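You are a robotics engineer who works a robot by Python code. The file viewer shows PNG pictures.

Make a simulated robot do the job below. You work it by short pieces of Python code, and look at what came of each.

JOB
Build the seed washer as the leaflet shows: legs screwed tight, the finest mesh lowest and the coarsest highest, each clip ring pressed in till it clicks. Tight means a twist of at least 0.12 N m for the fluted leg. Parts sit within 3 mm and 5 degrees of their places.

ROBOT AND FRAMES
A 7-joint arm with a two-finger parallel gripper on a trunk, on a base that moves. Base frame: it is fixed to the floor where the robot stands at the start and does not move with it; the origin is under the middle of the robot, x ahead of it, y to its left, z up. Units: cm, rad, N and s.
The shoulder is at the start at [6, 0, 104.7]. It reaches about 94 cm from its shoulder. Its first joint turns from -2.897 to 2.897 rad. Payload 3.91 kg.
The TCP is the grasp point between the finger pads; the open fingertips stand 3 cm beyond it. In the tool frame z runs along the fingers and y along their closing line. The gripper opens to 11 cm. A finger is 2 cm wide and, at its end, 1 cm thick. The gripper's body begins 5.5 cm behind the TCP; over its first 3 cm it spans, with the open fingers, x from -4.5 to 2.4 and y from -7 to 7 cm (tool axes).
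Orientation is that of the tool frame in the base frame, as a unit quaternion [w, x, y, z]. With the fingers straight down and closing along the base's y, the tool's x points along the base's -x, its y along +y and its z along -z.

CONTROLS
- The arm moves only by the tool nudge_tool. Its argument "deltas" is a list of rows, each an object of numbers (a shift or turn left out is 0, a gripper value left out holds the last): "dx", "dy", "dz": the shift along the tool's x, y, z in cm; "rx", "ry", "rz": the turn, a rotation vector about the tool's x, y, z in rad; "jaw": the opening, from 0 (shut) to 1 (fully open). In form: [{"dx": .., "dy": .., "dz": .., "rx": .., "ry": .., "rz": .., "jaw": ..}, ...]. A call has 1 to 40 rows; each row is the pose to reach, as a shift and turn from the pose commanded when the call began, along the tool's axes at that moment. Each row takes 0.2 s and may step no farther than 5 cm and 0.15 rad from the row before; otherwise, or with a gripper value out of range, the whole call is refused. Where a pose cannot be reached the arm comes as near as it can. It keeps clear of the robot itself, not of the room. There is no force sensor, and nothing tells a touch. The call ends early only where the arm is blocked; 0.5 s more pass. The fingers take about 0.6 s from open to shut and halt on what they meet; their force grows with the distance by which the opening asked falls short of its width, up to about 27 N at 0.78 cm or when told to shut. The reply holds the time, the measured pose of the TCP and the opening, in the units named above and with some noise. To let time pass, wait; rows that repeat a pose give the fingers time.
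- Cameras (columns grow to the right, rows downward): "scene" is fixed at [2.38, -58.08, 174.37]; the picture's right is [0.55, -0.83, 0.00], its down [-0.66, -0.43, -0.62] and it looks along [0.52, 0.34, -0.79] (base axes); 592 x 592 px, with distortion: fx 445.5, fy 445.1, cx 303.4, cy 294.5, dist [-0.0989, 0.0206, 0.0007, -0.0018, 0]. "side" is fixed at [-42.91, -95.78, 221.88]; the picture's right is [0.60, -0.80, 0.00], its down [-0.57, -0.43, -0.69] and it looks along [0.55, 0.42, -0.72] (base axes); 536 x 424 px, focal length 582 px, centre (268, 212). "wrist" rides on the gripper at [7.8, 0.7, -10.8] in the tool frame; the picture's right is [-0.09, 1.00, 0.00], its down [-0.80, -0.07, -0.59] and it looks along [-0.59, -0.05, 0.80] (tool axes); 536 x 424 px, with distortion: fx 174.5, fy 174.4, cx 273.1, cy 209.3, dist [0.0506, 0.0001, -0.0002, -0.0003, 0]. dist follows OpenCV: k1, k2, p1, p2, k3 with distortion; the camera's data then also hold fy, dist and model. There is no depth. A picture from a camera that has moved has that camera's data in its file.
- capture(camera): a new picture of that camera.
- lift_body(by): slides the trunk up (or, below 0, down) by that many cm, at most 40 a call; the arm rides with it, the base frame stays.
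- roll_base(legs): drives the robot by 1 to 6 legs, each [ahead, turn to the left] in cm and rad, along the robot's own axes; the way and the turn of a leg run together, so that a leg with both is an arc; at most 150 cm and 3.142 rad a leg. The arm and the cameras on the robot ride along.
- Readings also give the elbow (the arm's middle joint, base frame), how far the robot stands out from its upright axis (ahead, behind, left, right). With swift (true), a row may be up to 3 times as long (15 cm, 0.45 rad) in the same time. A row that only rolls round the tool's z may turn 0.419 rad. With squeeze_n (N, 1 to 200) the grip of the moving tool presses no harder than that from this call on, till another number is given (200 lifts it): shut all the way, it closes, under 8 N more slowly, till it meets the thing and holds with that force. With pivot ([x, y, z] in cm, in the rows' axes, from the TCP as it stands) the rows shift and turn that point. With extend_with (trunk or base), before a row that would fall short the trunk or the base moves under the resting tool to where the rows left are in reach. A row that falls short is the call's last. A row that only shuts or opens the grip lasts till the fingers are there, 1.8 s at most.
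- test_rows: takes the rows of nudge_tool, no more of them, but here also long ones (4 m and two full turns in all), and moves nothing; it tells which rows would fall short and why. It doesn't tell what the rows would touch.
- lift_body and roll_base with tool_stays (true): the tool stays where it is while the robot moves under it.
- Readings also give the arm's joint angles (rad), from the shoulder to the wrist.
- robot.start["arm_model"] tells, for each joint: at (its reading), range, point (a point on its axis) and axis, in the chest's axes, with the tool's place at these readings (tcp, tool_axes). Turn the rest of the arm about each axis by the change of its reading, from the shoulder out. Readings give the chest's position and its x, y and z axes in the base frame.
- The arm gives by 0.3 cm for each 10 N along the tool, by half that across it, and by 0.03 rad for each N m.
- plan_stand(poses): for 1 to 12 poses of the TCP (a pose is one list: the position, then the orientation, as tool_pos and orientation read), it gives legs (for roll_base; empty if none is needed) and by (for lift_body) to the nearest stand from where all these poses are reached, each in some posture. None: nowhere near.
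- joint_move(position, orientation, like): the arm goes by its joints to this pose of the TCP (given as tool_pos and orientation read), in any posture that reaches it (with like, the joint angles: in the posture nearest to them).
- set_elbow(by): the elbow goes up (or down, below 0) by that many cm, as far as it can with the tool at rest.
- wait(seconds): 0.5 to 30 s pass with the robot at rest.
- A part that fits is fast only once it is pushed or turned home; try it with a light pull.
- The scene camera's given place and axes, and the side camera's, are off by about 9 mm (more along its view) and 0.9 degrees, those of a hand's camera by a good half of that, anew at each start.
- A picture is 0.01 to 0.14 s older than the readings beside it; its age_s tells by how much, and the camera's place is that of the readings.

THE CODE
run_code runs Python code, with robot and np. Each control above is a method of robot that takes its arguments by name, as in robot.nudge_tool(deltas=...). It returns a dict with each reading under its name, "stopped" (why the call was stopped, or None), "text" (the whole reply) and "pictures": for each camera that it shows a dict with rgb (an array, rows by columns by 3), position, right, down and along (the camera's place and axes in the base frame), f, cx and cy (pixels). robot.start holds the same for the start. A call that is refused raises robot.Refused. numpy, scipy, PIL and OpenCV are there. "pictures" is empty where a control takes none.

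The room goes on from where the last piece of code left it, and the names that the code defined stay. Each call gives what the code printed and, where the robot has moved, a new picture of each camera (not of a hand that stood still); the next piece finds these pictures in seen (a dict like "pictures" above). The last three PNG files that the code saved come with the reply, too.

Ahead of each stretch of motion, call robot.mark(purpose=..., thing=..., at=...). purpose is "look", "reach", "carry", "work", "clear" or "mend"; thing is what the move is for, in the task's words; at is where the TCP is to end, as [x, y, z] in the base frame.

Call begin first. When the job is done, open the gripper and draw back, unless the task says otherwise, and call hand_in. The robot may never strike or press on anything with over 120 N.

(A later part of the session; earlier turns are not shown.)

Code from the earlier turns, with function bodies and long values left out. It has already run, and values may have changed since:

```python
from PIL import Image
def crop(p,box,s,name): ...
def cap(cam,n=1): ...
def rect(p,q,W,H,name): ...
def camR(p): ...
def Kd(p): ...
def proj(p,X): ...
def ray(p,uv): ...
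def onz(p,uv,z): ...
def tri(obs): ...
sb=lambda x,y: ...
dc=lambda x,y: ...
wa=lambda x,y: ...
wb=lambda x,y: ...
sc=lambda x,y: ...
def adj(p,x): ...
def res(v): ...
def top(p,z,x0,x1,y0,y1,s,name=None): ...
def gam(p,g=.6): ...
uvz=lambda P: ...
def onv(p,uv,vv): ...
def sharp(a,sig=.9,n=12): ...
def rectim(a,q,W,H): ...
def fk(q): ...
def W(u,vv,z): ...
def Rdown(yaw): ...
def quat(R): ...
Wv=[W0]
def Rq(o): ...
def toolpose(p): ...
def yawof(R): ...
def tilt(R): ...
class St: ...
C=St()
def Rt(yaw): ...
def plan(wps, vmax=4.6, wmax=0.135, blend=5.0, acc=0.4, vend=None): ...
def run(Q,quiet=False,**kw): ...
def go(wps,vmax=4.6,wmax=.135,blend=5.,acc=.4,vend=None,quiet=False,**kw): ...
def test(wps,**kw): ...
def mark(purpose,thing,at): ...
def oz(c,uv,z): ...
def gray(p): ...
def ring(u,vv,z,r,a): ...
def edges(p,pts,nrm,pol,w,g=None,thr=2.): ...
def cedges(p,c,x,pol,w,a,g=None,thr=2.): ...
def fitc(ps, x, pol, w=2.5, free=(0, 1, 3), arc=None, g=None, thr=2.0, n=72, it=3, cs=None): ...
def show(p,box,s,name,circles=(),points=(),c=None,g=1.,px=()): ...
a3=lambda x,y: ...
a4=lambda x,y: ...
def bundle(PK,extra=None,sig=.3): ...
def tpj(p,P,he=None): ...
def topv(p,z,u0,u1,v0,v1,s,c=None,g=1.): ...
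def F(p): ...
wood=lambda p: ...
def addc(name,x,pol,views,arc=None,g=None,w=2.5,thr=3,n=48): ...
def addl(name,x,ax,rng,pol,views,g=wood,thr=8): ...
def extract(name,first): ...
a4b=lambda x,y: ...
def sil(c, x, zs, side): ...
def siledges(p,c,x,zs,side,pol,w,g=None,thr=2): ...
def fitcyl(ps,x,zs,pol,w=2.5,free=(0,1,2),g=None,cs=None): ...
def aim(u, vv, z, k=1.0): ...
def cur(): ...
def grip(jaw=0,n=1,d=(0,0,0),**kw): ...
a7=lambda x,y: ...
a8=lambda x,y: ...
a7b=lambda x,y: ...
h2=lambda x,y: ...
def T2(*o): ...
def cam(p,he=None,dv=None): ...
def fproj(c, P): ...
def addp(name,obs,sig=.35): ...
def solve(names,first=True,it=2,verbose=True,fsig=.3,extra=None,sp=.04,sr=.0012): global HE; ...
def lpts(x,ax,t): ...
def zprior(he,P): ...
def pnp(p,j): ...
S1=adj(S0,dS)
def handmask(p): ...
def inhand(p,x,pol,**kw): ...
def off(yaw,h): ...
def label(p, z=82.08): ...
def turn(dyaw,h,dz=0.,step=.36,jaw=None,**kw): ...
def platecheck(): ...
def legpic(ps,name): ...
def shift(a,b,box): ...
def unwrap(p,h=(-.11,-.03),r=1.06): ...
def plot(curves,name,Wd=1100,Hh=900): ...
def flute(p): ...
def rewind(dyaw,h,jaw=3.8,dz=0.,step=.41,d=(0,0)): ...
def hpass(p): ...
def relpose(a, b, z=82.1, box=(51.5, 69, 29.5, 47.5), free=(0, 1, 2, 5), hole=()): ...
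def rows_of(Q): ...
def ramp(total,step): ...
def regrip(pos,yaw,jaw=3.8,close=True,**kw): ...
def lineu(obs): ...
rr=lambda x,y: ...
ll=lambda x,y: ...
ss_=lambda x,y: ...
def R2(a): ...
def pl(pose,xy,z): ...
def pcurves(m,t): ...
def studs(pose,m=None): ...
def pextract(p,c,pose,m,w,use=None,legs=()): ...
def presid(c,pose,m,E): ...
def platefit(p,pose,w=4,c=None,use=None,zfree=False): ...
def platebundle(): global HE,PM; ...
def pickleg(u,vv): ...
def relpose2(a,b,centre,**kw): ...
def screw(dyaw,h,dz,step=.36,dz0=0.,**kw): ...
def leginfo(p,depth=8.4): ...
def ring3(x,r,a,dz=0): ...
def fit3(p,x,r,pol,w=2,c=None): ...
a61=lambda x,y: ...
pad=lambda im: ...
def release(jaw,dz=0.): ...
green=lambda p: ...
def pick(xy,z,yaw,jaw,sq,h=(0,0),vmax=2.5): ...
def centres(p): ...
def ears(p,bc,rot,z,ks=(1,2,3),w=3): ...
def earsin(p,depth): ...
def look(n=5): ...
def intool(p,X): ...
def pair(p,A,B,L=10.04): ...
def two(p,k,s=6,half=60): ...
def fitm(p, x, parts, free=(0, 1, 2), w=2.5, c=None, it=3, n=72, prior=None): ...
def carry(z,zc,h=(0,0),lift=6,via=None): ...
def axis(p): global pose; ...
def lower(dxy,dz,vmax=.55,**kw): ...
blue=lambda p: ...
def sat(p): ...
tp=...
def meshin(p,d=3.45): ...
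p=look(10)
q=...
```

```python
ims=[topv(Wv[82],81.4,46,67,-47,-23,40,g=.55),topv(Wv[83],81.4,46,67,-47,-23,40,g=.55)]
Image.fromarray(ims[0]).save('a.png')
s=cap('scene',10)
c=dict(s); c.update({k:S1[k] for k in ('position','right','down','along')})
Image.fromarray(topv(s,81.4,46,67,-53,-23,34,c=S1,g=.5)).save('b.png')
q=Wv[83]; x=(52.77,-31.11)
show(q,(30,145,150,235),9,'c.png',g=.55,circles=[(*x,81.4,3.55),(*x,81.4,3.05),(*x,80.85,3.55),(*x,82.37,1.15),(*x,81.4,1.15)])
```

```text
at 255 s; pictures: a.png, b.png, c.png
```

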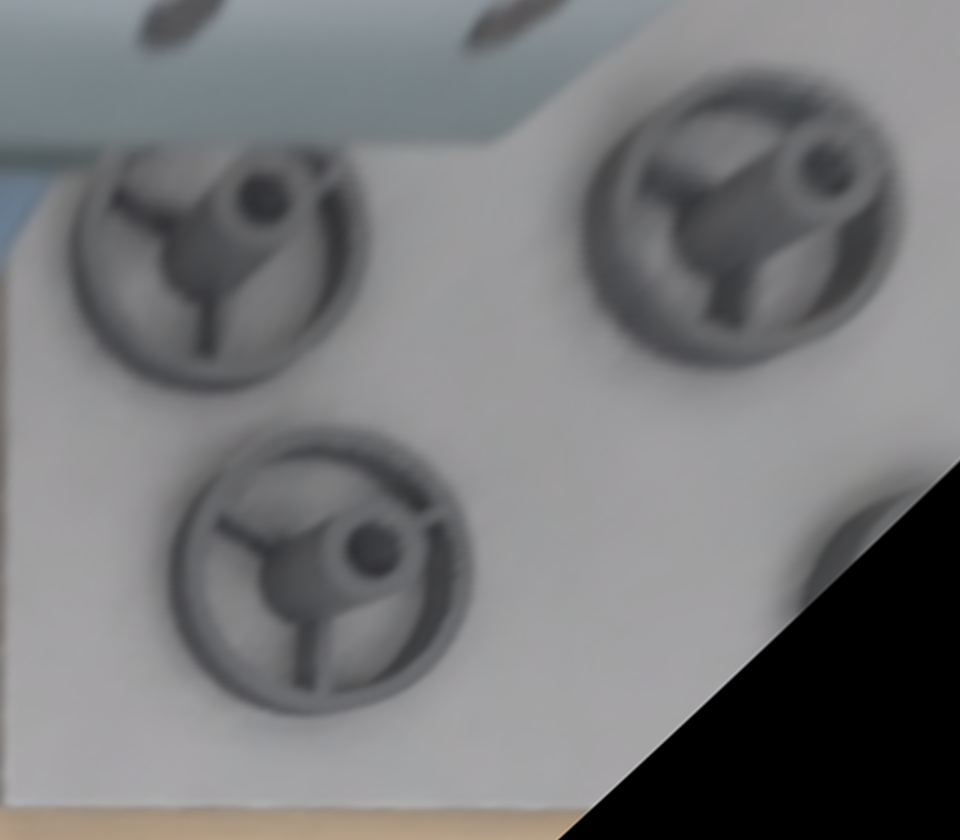

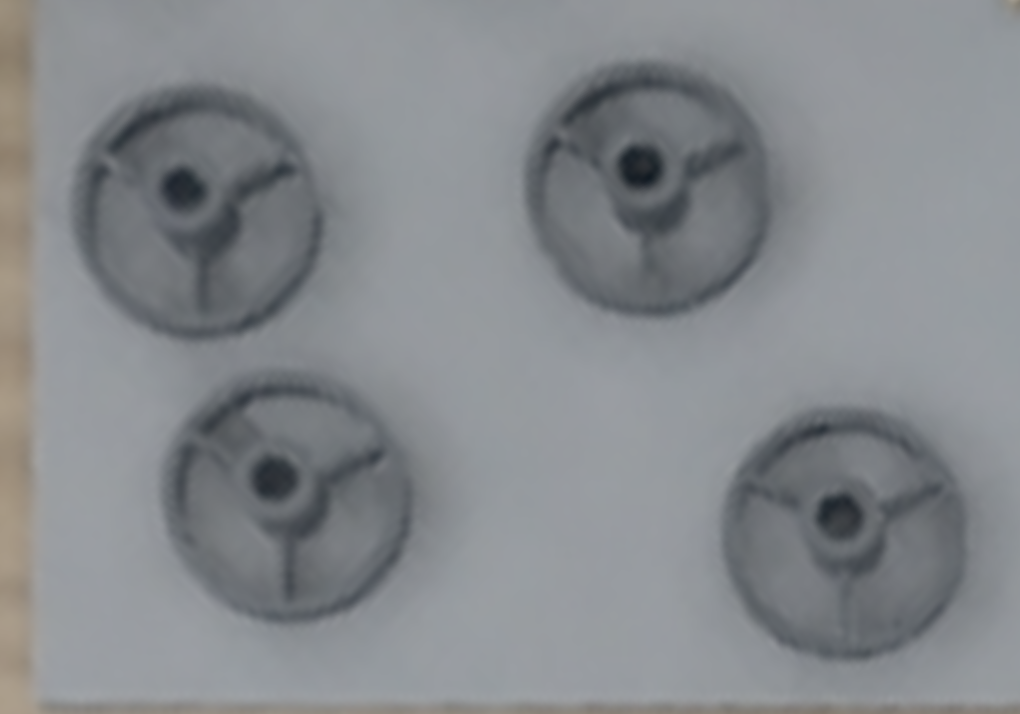

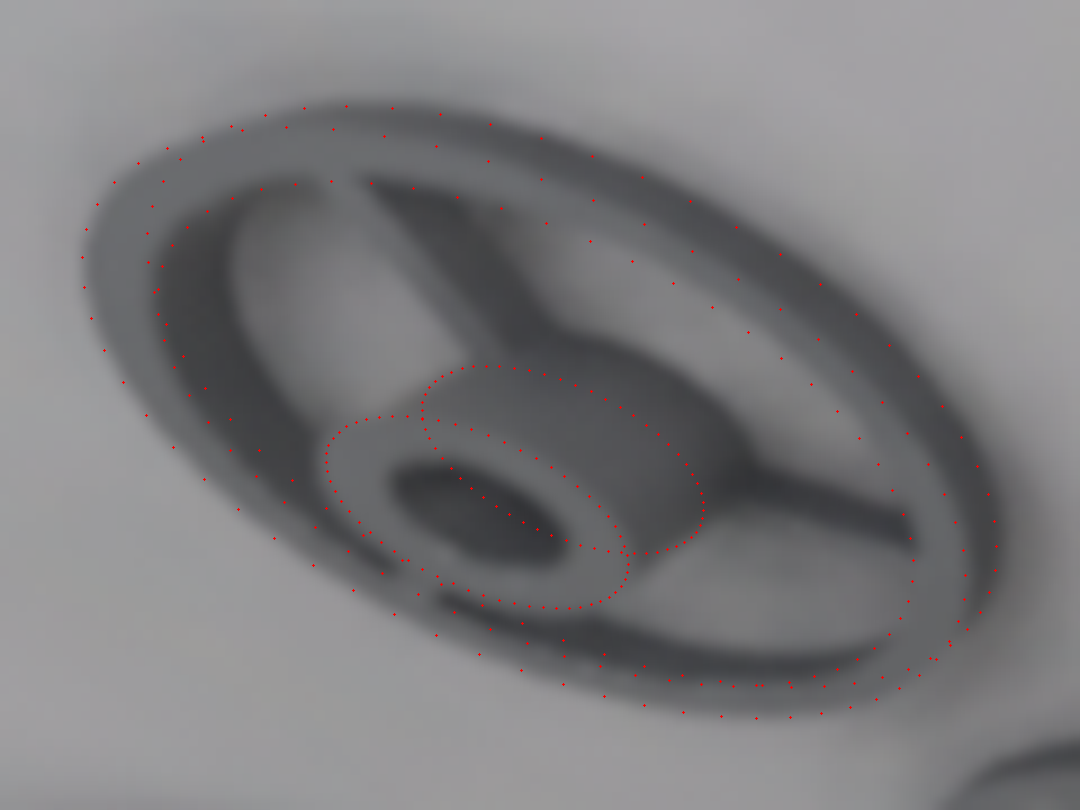

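```python
def leave(xy,z,yaw,jaw,zc,zmid=None):
    q=cur(); zmid=zmid or z+4
    go([(q[0],q[1],zc+1.5),(q[0]+(xy[0]-q[0])*.15,q[1]-12,zc+1.5,None,jaw),(xy[0],xy[1],zmid,yaw,jaw),(xy[0],xy[1],z,yaw,jaw)],blend=[1.5,8,3.5]); return look(12)
CL=[(0,3.55,1,(0,90)),(0,3.0,1,(0,0)),(1.0,0.67,1,(0,180))]
CL=[(0,3.55,1,(0,90)),(-.55,3.55,1,(115,180)),(0.97,0.67,1,(0,180))]
mark('reach','clip ring',(52.7,-31.3,84.45))
p=leave((52.6,-31.4),87.6,0,4.2,98.3)
x=fitm(p,(52.8,-31.2,81.4),CL,w=4); print(x,fitm.q,intool(p,x))
show(p,(205,100,335,220),8,'a.png',g=.6,circles=[(*x,3.55),(x[0],x[1],x[2]+.97,1.15)])
```

```text
t 258.6 at [ 52.791 -31.466  87.504] err [ 0.191 -0.066 -0.096] yaw 0.000 e 0.0002 tilt [-0.001  0.   ] open 4.17 q [0.325, 0.672, -0.374, 2.264, 0.775, 0.333, -1.36] chest z 112.62
view 88
[ 52.688 -31.267  81.537] [(19, -0.02, 0.07), (26, -0.03, 0.13), (72, 0.11, 0.12)] [0.1   0.199 5.967]
at 259 s; pictures: scene, wrist, side, a.png
```

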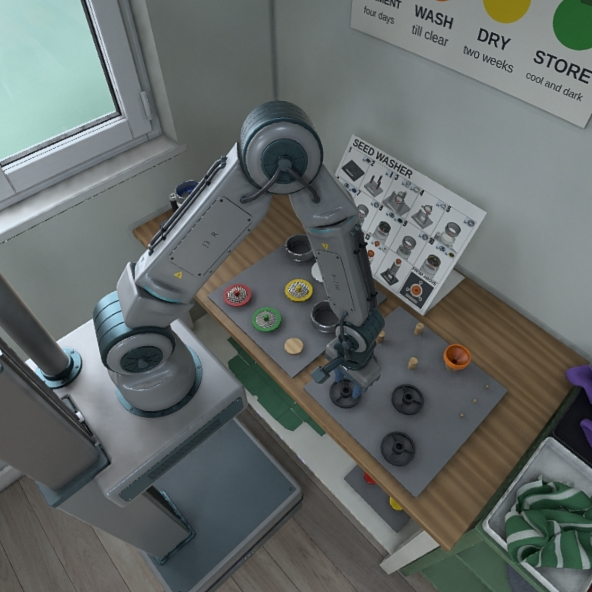

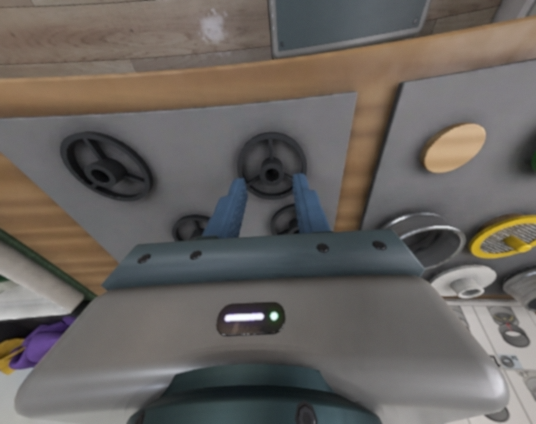

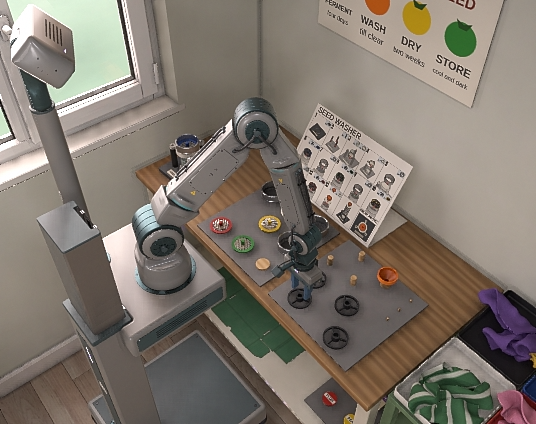

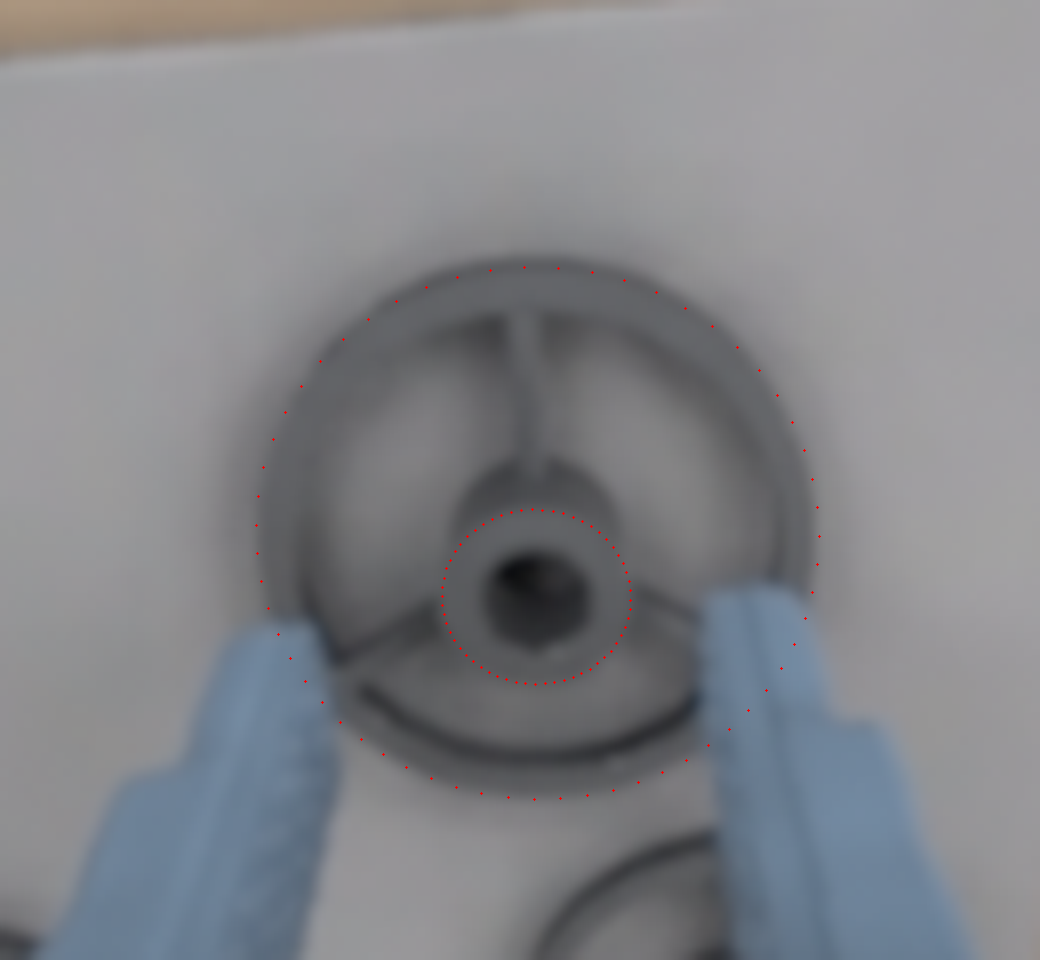

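```python
p=pick((52.73,-31.27),84.55,0,4.2,200)
x=fitm(p,(52.73,-31.27,81.5),CL,w=3); print(x,fitm.q,intool(p,x))
show(p,(205,115,335,235),8,'a.png',g=.6,circles=[(*x,3.55),(x[0],x[1],x[2]+.97,1.15)])
```

```text
t 260.1 at [ 52.859 -31.117  84.515] err [ 0.32   0.086 -0.13 ] yaw 0.000 e -0.0003 tilt [0.001 0.001] open 2.32 q [0.403, 0.733, -0.272, 2.257, 0.829, 0.25, -1.41] chest z 112.62
view 89
[ 52.787 -31.121  81.344] [(13, -0.04, 0.08), (26, -0.06, 0.09), (72, 0.14, 0.16)] [ 0.075 -0.008  3.171]
at 260 s; pictures: scene, wrist, side, a.png
```

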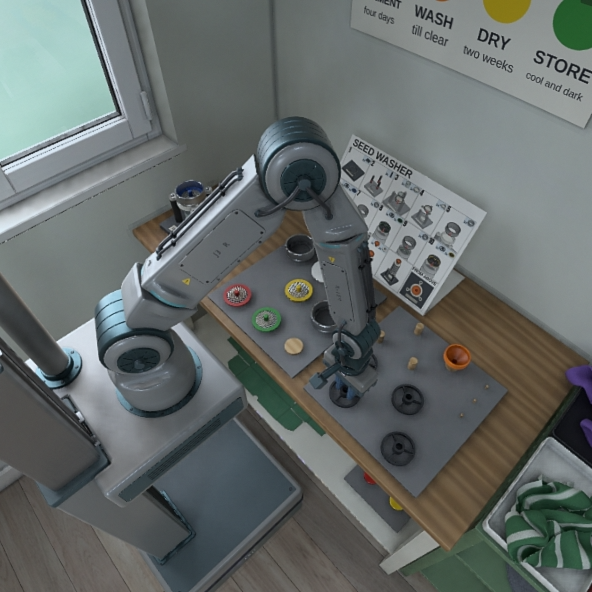

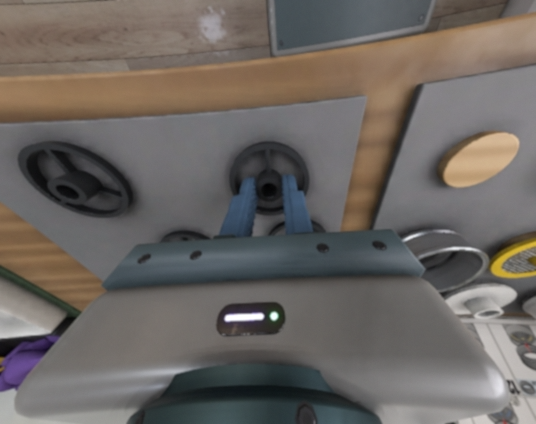

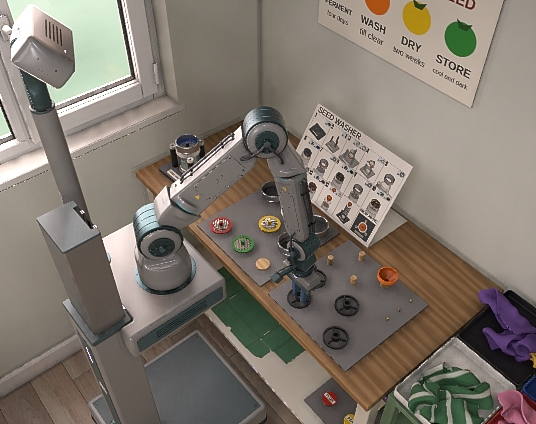

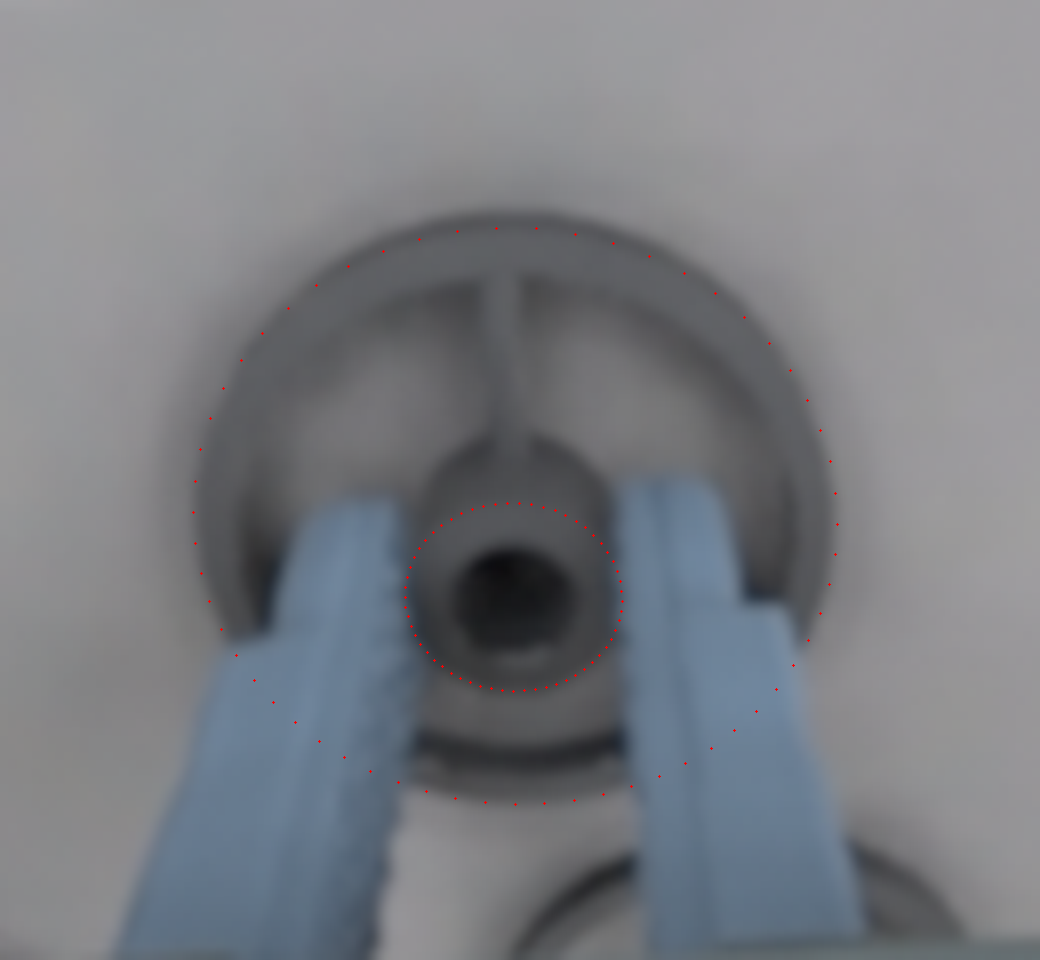

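```python
CC=np.array([59.46,35.86])
def clipin(p,d=3.17,parts=None):
    tp=uvz(p['tp']); x=fitm(p,(tp[0]-.05,tp[1],tp[2]-d),parts or CL,w=2); return intool(p,x).round(3),fitm.q
def hole(p,d=2.2):
    a=inhand(p,(-0.07,0,d,.69),1,free=(0,1),w=2); return a[0].round(3),a[1]
print(hole(p))
mark('carry','clip ring',(CC[0],CC[1],96.4))
p=carry(98.85,101.2,h=(0.06,0),lift=7)
print(axis(p)); print(clipin(p),hole(p))
show(p,(190,90,350,250),6,'a.png',g=.7)
```

```text
(array([ 0.054, -0.012,  2.2  ,  0.69 ]), (72, 0.26))
t 264.4 at [59.592 35.909 98.933] err [0.072 0.045 0.083] yaw 0.064 e -0.0037 tilt [-0.002  0.004] open 2.32 q [-1.262, 0.824, -0.614, 1.508, 0.543, 0.981, 0.442] chest z 112.7
view 90
{'model': array([-0.193, -0.079, 17.212]), 'feet': array([-0.172, -0.087, 17.415]), 'ears': array([-0.186, -0.04 ,  7.768])}
(array([0.275, 0.034, 2.938]), [(16, 0.34, 0.34), (15, -0.05, 0.05), (49, 0.04, 0.62)]) (array([ 0.078, -0.031,  2.2  ,  0.69 ]), (53, 0.44))
at 264 s; pictures: scene, wrist, side, a.png
```

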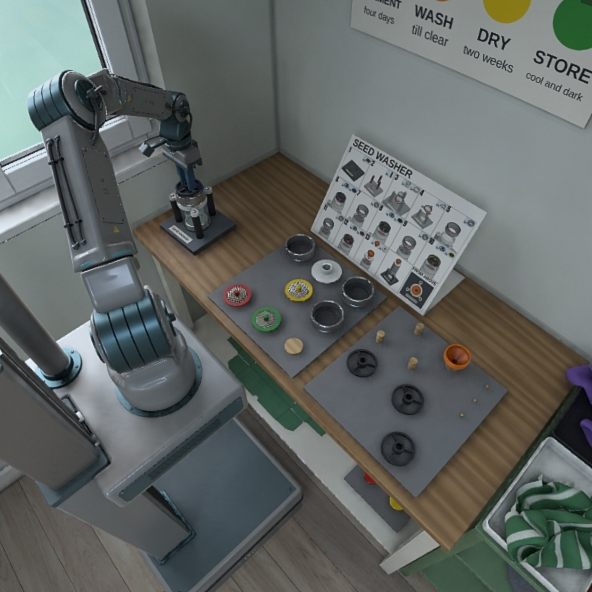

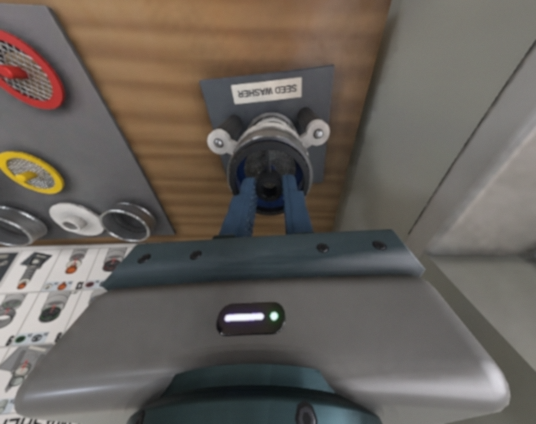

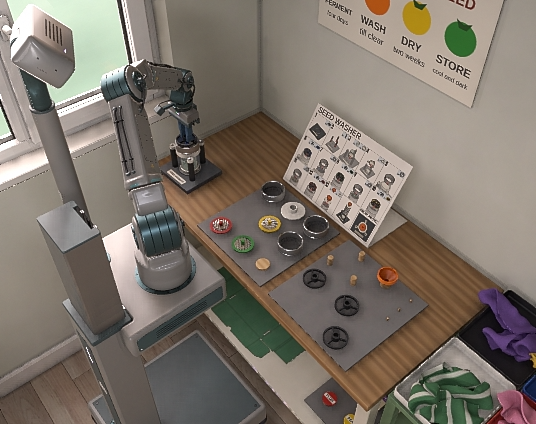

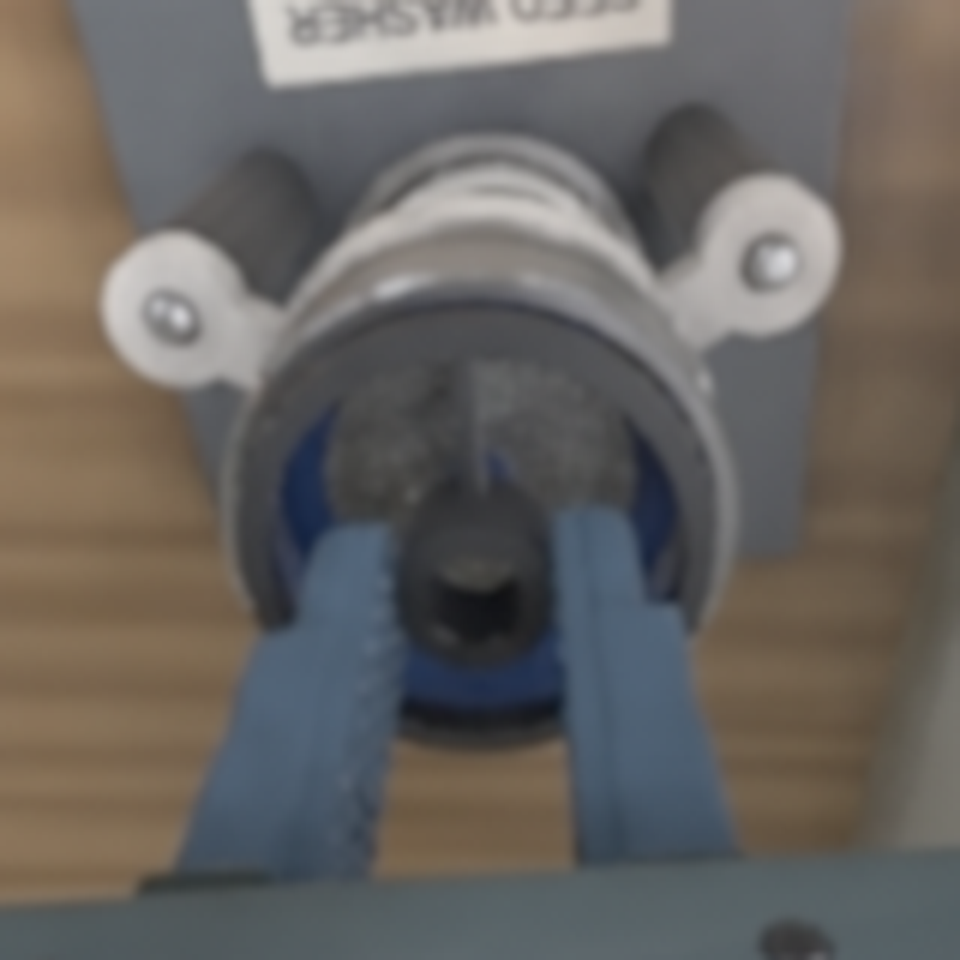

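```python
p=lower((-0.26,-0.04),1.1)
print(axis(p)); print(hole(p))
show(p,(190,90,350,250),6,'a.png',g=.7)
```

```text
t 265.5 at [59.934 36.035 97.796] err [0.153 0.194 0.046] yaw 0.064 e -0.0015 tilt [-0.003  0.004] open 2.32 q [-1.251, 0.845, -0.604, 1.503, 0.55, 0.965, 0.435] chest z 112.7
view 91
{'model': array([ 0.105, -0.102, 16.075]), 'feet': array([ 0.137, -0.108, 16.263]), 'ears': array([ 0.109, -0.072,  6.602])}
(array([ 0.082, -0.02 ,  2.2  ,  0.69 ]), (68, 0.32))
at 266 s; pictures: scene, wrist, side, a.png
```

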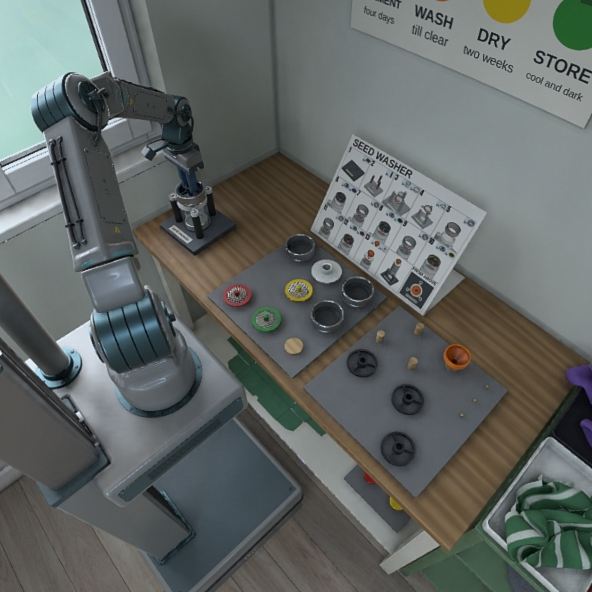

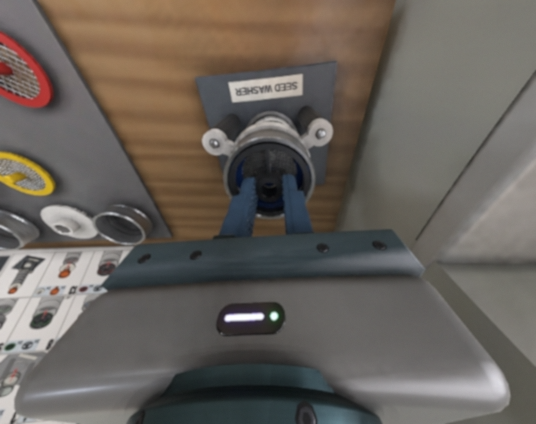

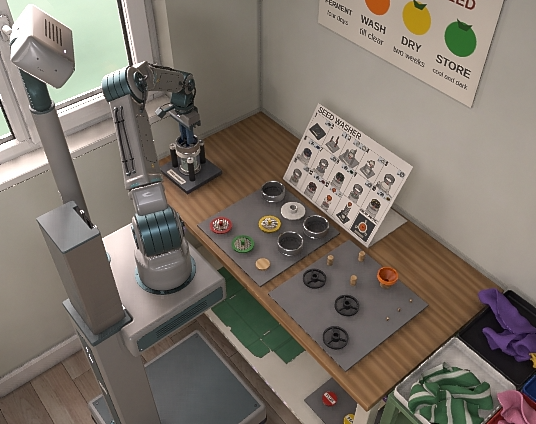

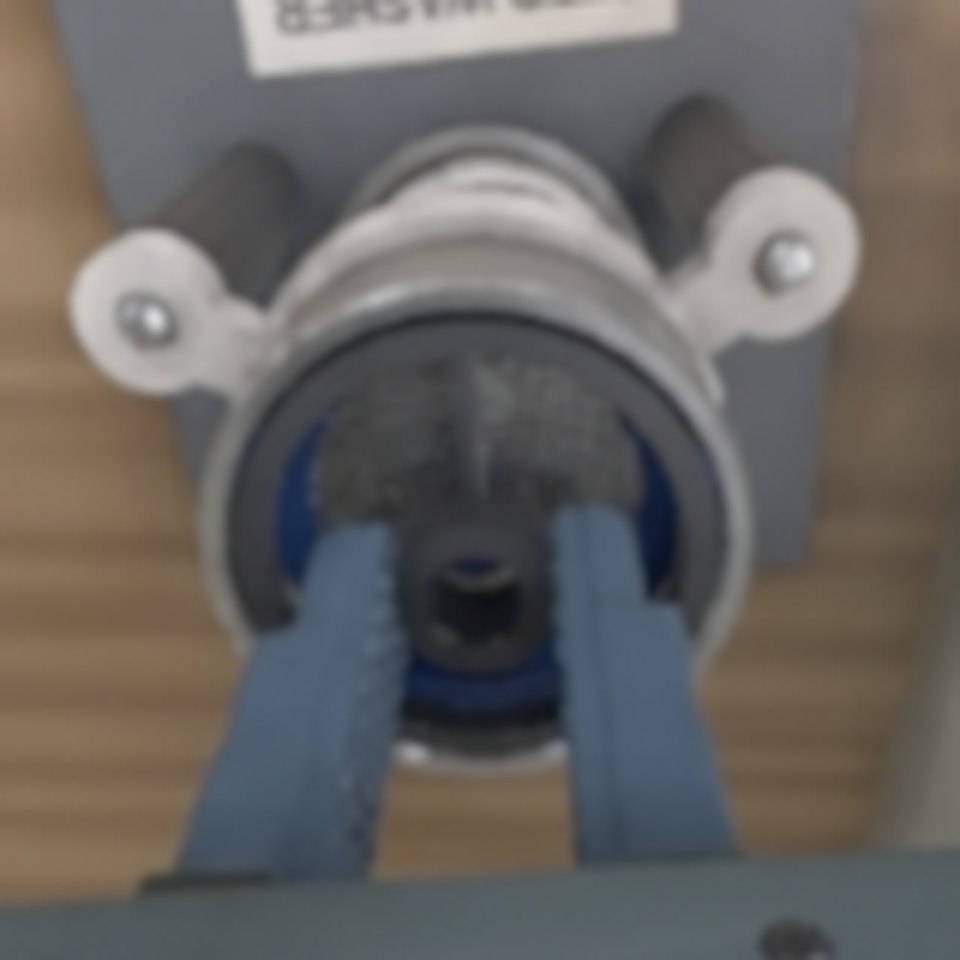

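```python
mark('work','clip ring',(CC[0],CC[1],96.3))
p=lower((0.02,-0.06),1.95,vmax=.45)
print(axis(p)); print(hole(p))
show(p,(190,90,350,250),6,'a.png',g=.7)
```

```text
t 266.9 at [59.868 35.799 96.692] err [0.102 0.019 0.892] yaw 0.064 e -0.0039 tilt [-0.002  0.003] open 2.32 q [-1.257, 0.871, -0.614, 1.503, 0.579, 0.953, 0.415] chest z 112.64
view 92
{'model': array([ 0.071, -0.004, 14.969]), 'feet': array([ 0.097, -0.006, 15.084]), 'ears': array([0.077, 0.002, 5.422])}
(array([0.071, 0.068, 2.2  , 0.69 ]), (14, 0.11))
at 267 s; pictures: scene, wrist, side, a.png
```

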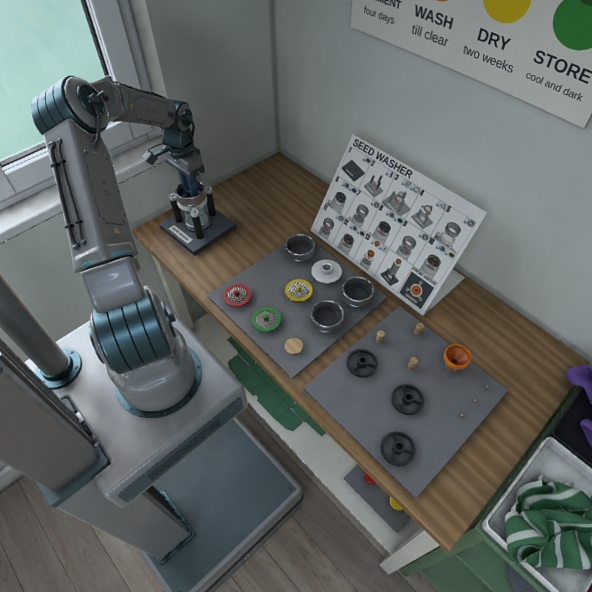

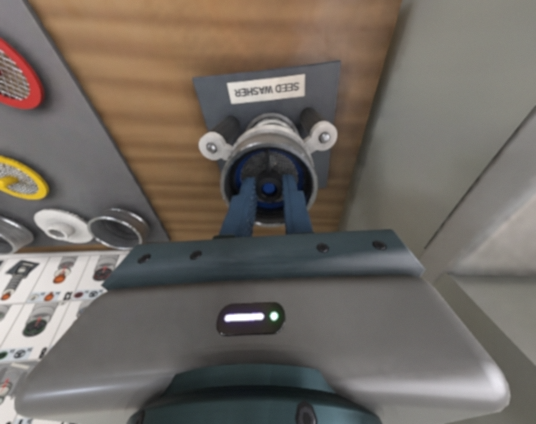

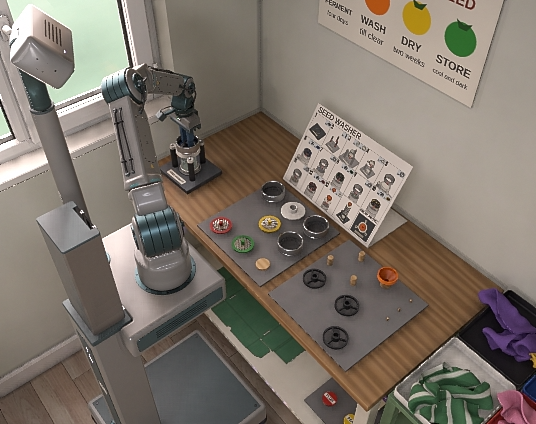

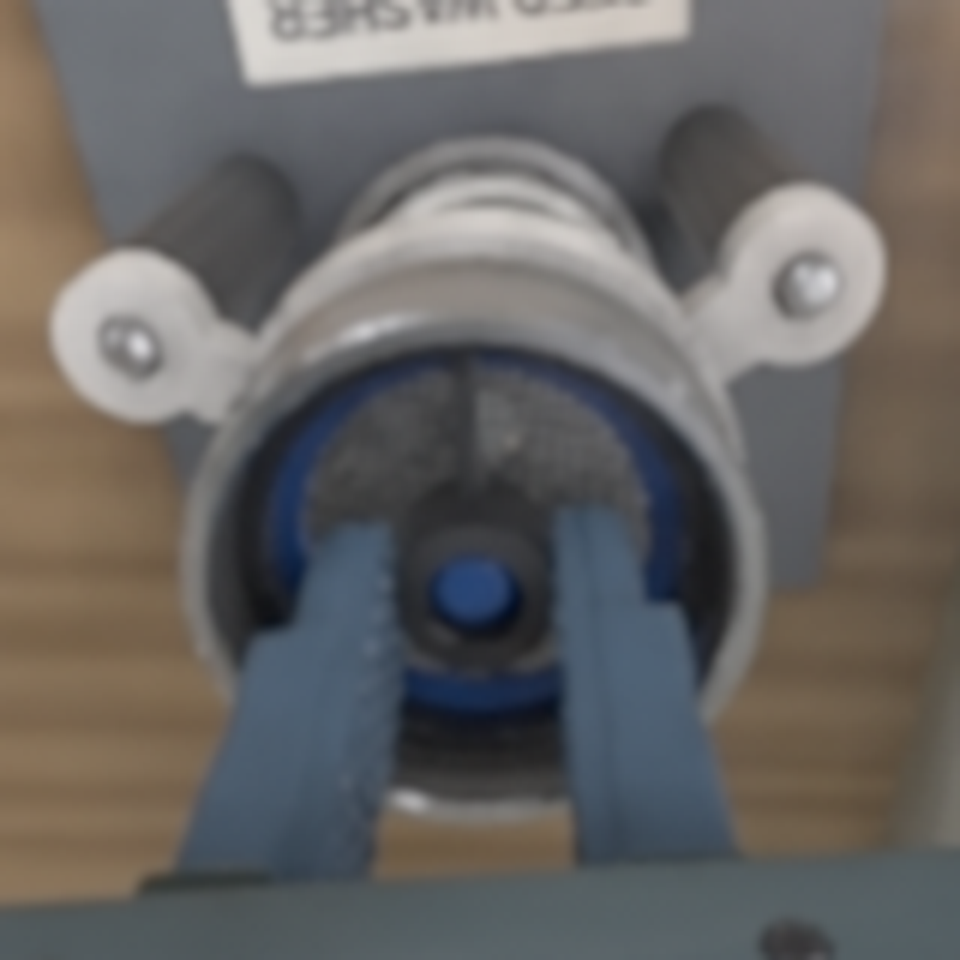

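```python
blue=lambda p:F(p)[...,2]-F(p)[...,0]
for i in (87,92):
    q=Wv[i]
    print(i,'knob',inhand(q,(-0.05,0,2.0 if i==87 else 2.6,.55),-1,g=blue,thr=3,free=(0,1,2),arc=(0,100),w=2),inhand(q,(-0.05,0,2.0 if i==87 else 2.6,.55),-1,g=blue,thr=3,free=(1,2),arc=(0,100),w=2))
    print('mesh',inhand(q,(-0.05,0,3.4 if i==87 else 4.0,2.69),1,g=blue,thr=3,free=(0,1,2),w=2))
q=Wv[92]; tp=uvz(q['tp'])
show(q,(240,160,300,220),16,'a.png',g=.6,circles=[(tp[0]-.07,tp[1],tp[2]-2.2,.69)])
show(Wv[87],(240,160,300,220),16,'b.png',g=.6)
show(Wv[89],(240,160,300,220),16,'c.png',g=.6)
```

```text
87 knob (array([1.218, 0.232, 0.241, 0.55 ]), (9, 0.01)) (array([ 0.054, -0.032,  2.199,  0.55 ]), (10, 0.02))
mesh (array([0.154, 0.008, 3.284, 2.69 ]), (20, 0.03))
Traceback (most recent call last):
  File "code123", line 4, in <module>
    print(i,'knob',inhand(q,(-0.05,0,2.0 if i==87 else 2.6,.55),-1,g=blue,thr=3,free=(0,1,2),arc=(0,100),w=2),inhand(q,(-0.05,0,2.0 if i==87 else 2.6,.55),-1,g=blue,thr=3,free=(1,2),arc=(0,100),w=2))
                   ~~~~~~^^^^^^^^^^^^^^^^^^^^^^^^^^^^^^^^^^^^^^^^^^^^^^^^^^^^^^^^^^^^^^^^^^^^^^^^^^^^^^^^^^^^
  File "code30", line 9, in inhand
    c=cam(p); tp=uvz(p['tp']+p.get('dv',np.zeros(6))[:3]); y=fitc(p,(tp[0]+x[0],tp[1]+x[1],tp[2]-x[2],x[3]),pol,**kw)
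                                                             ~~~~^^^^^^^^^^^^^^^^^^^^^^^^^^^^^^^^^^^^^^^^^^^^^^^^^^^^
  File "code17", line 52, in fitc
    s=least_squares(f,x[free],loss='cauchy',f_scale=.3); x[free]=s.x
  File "code17", line 51, in f
    return np.concatenate([np.sum((pj(c,ring(*xx,a))-e)*N,1) for c,(a,e,N) in zip(cs,E) if len(a)])
           ~~~~~~~~~~~~~~^^^^^^^^^^^^^^^^^^^^^^^^^^^^^^^^^^^^^^^^^^^^^^^^^^^^^^^^^^^^^^^^^^^^^^^^^^
ValueError: need at least one array to concatenate
at 267 s; pictures: none, as the robot has not moved
```

```python
def nomask(p):
    q=dict(p); q['hm']=np.zeros(p['rgb'].shape[:2],bool); return q
for i in (87,92):
    q=nomask(Wv[i])
    try: print(i,'knob',inhand(q,(-0.05,0,2.0 if i==87 else 2.6,.55),-1,g=blue,thr=2,free=(1,2),arc=(0,90),w=2))
    except Exception as e: print(e)
    try: print('mesh',inhand(q,(-0.05,0,3.4 if i==87 else 4.0,2.69),1,g=blue,thr=2,free=(0,1,2),w=2,arc=(100,180)))
    except Exception as e: print(e)
q=Wv[92]; tp=uvz(q['tp'])
show(q,(240,160,300,220),16,'a.png',g=.6,circles=[(tp[0]-.07,tp[1],tp[2]-2.2,.69)])
show(Wv[87],(240,160,300,220),16,'b.png',g=.6)
show(Wv[89],(240,160,300,220),16,'c.png',g=.6)
```

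```text
87 knob (array([ 0.053, -0.007,  2.119,  0.55 ]), (36, 0.04))
mesh (array([ 0.104, -0.001,  3.436,  2.69 ]), (32, 0.05))
92 knob (array([ 0.047, -0.052,  2.643,  0.55 ]), (36, 0.03))
mesh (array([ 0.015, -0.046,  4.017,  2.69 ]), (31, 0.09))
at 267 s; pictures: a.png, b.png, c.png
```

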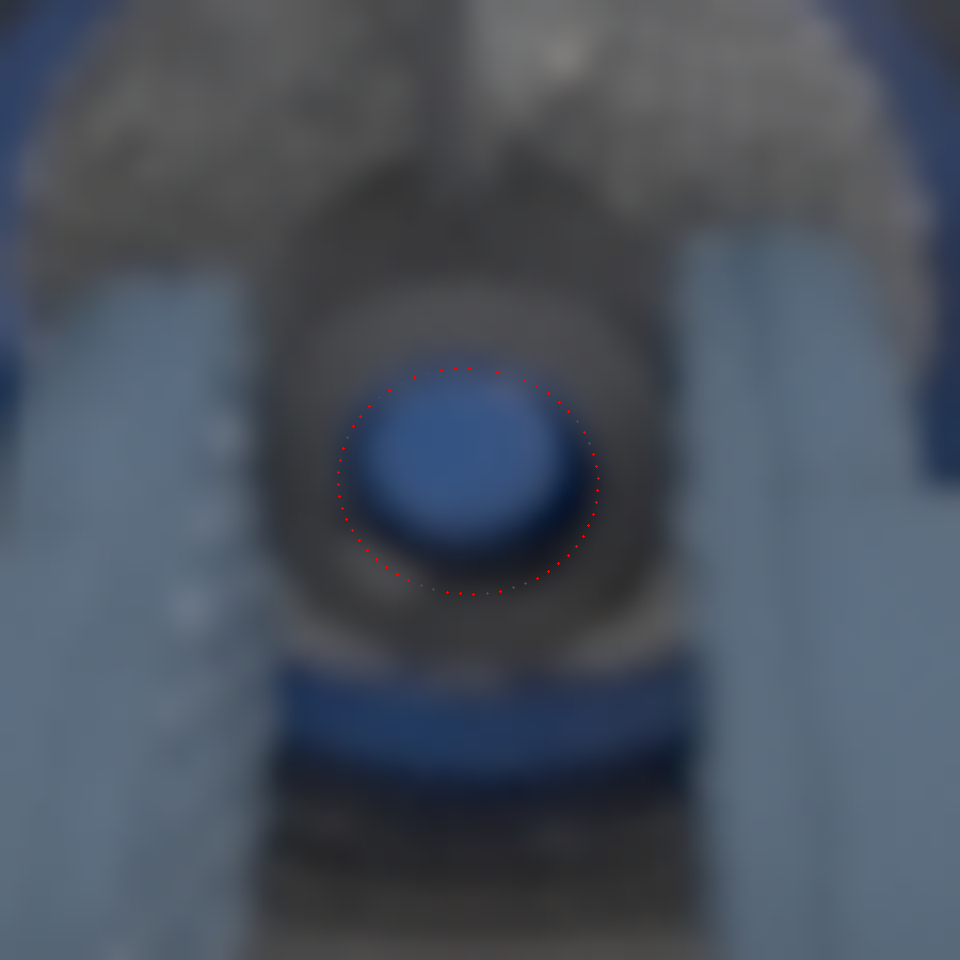

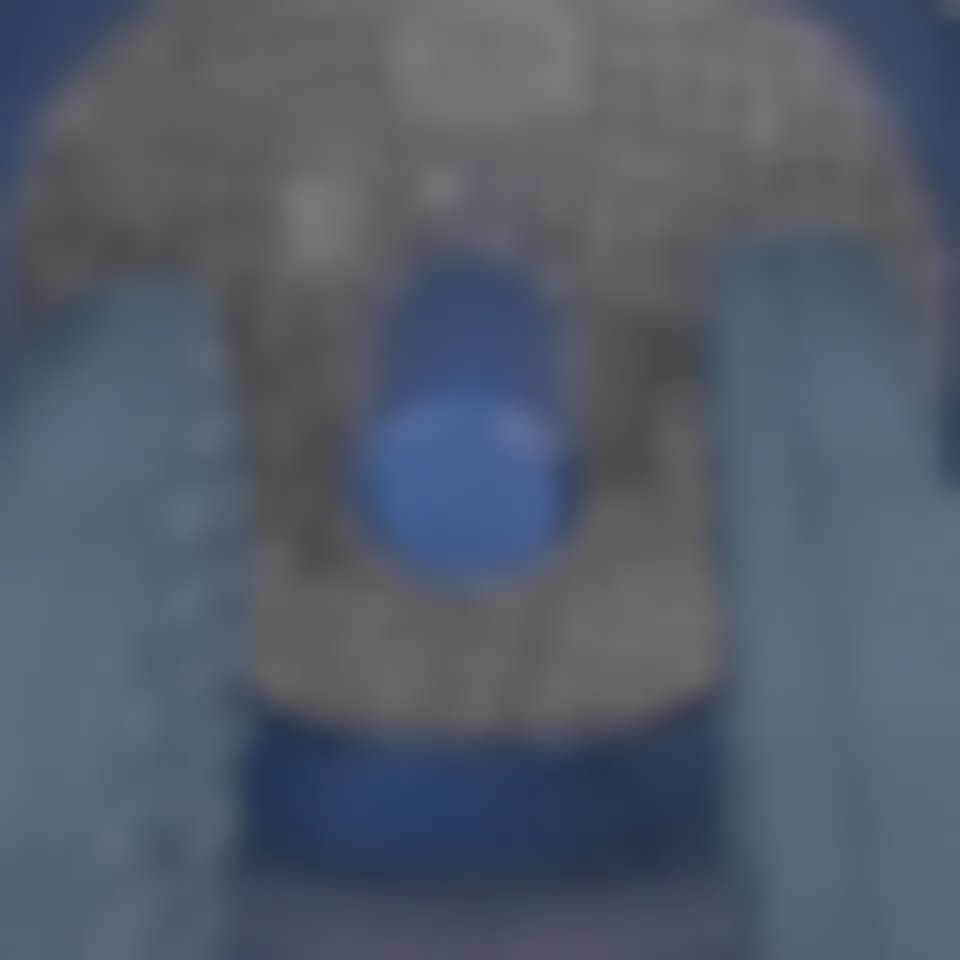

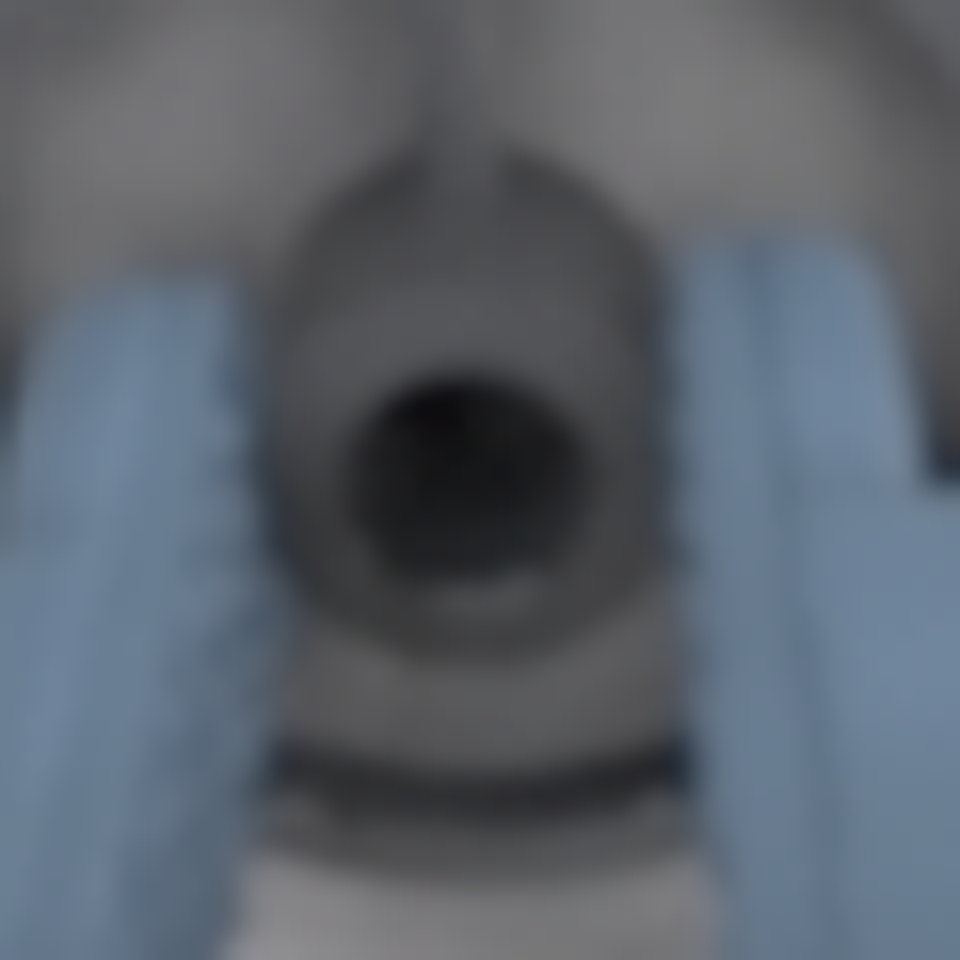

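```python
def knob(p,d=2.6,g=blue):
    q=nomask(p); a=inhand(q,(-0.05,0,d,.55),-1,g=g,thr=2,free=(1,2),arc=(0,90),w=2); return a[0].round(3),a[1]
q=cur(); run([q-[0,0,.22,0,0],q-[0,0,.45,0,0]]); p=look(10)
print(axis(p)); print(knob(p))
show(p,(240,160,300,220),16,'a.png',g=.6)
```

```text
t 267.5 at [60.035 35.85  96.589] err [0.269 0.071 1.239] yaw 0.064 e -0.0030 tilt [0.    0.006] open 2.32 q [-1.255, 0.871, -0.613, 1.503, 0.579, 0.951, 0.415] chest z 112.69
view 93
{'model': array([ 0.101, -0.026, 14.854]), 'feet': array([ 0.117, -0.037, 15.056]), 'ears': array([ 0.082, -0.002,  5.431])}
(array([ 0.053, -0.05 ,  2.633,  0.55 ]), (36, 0.03))
at 268 s; pictures: scene, wrist, side, a.png
```

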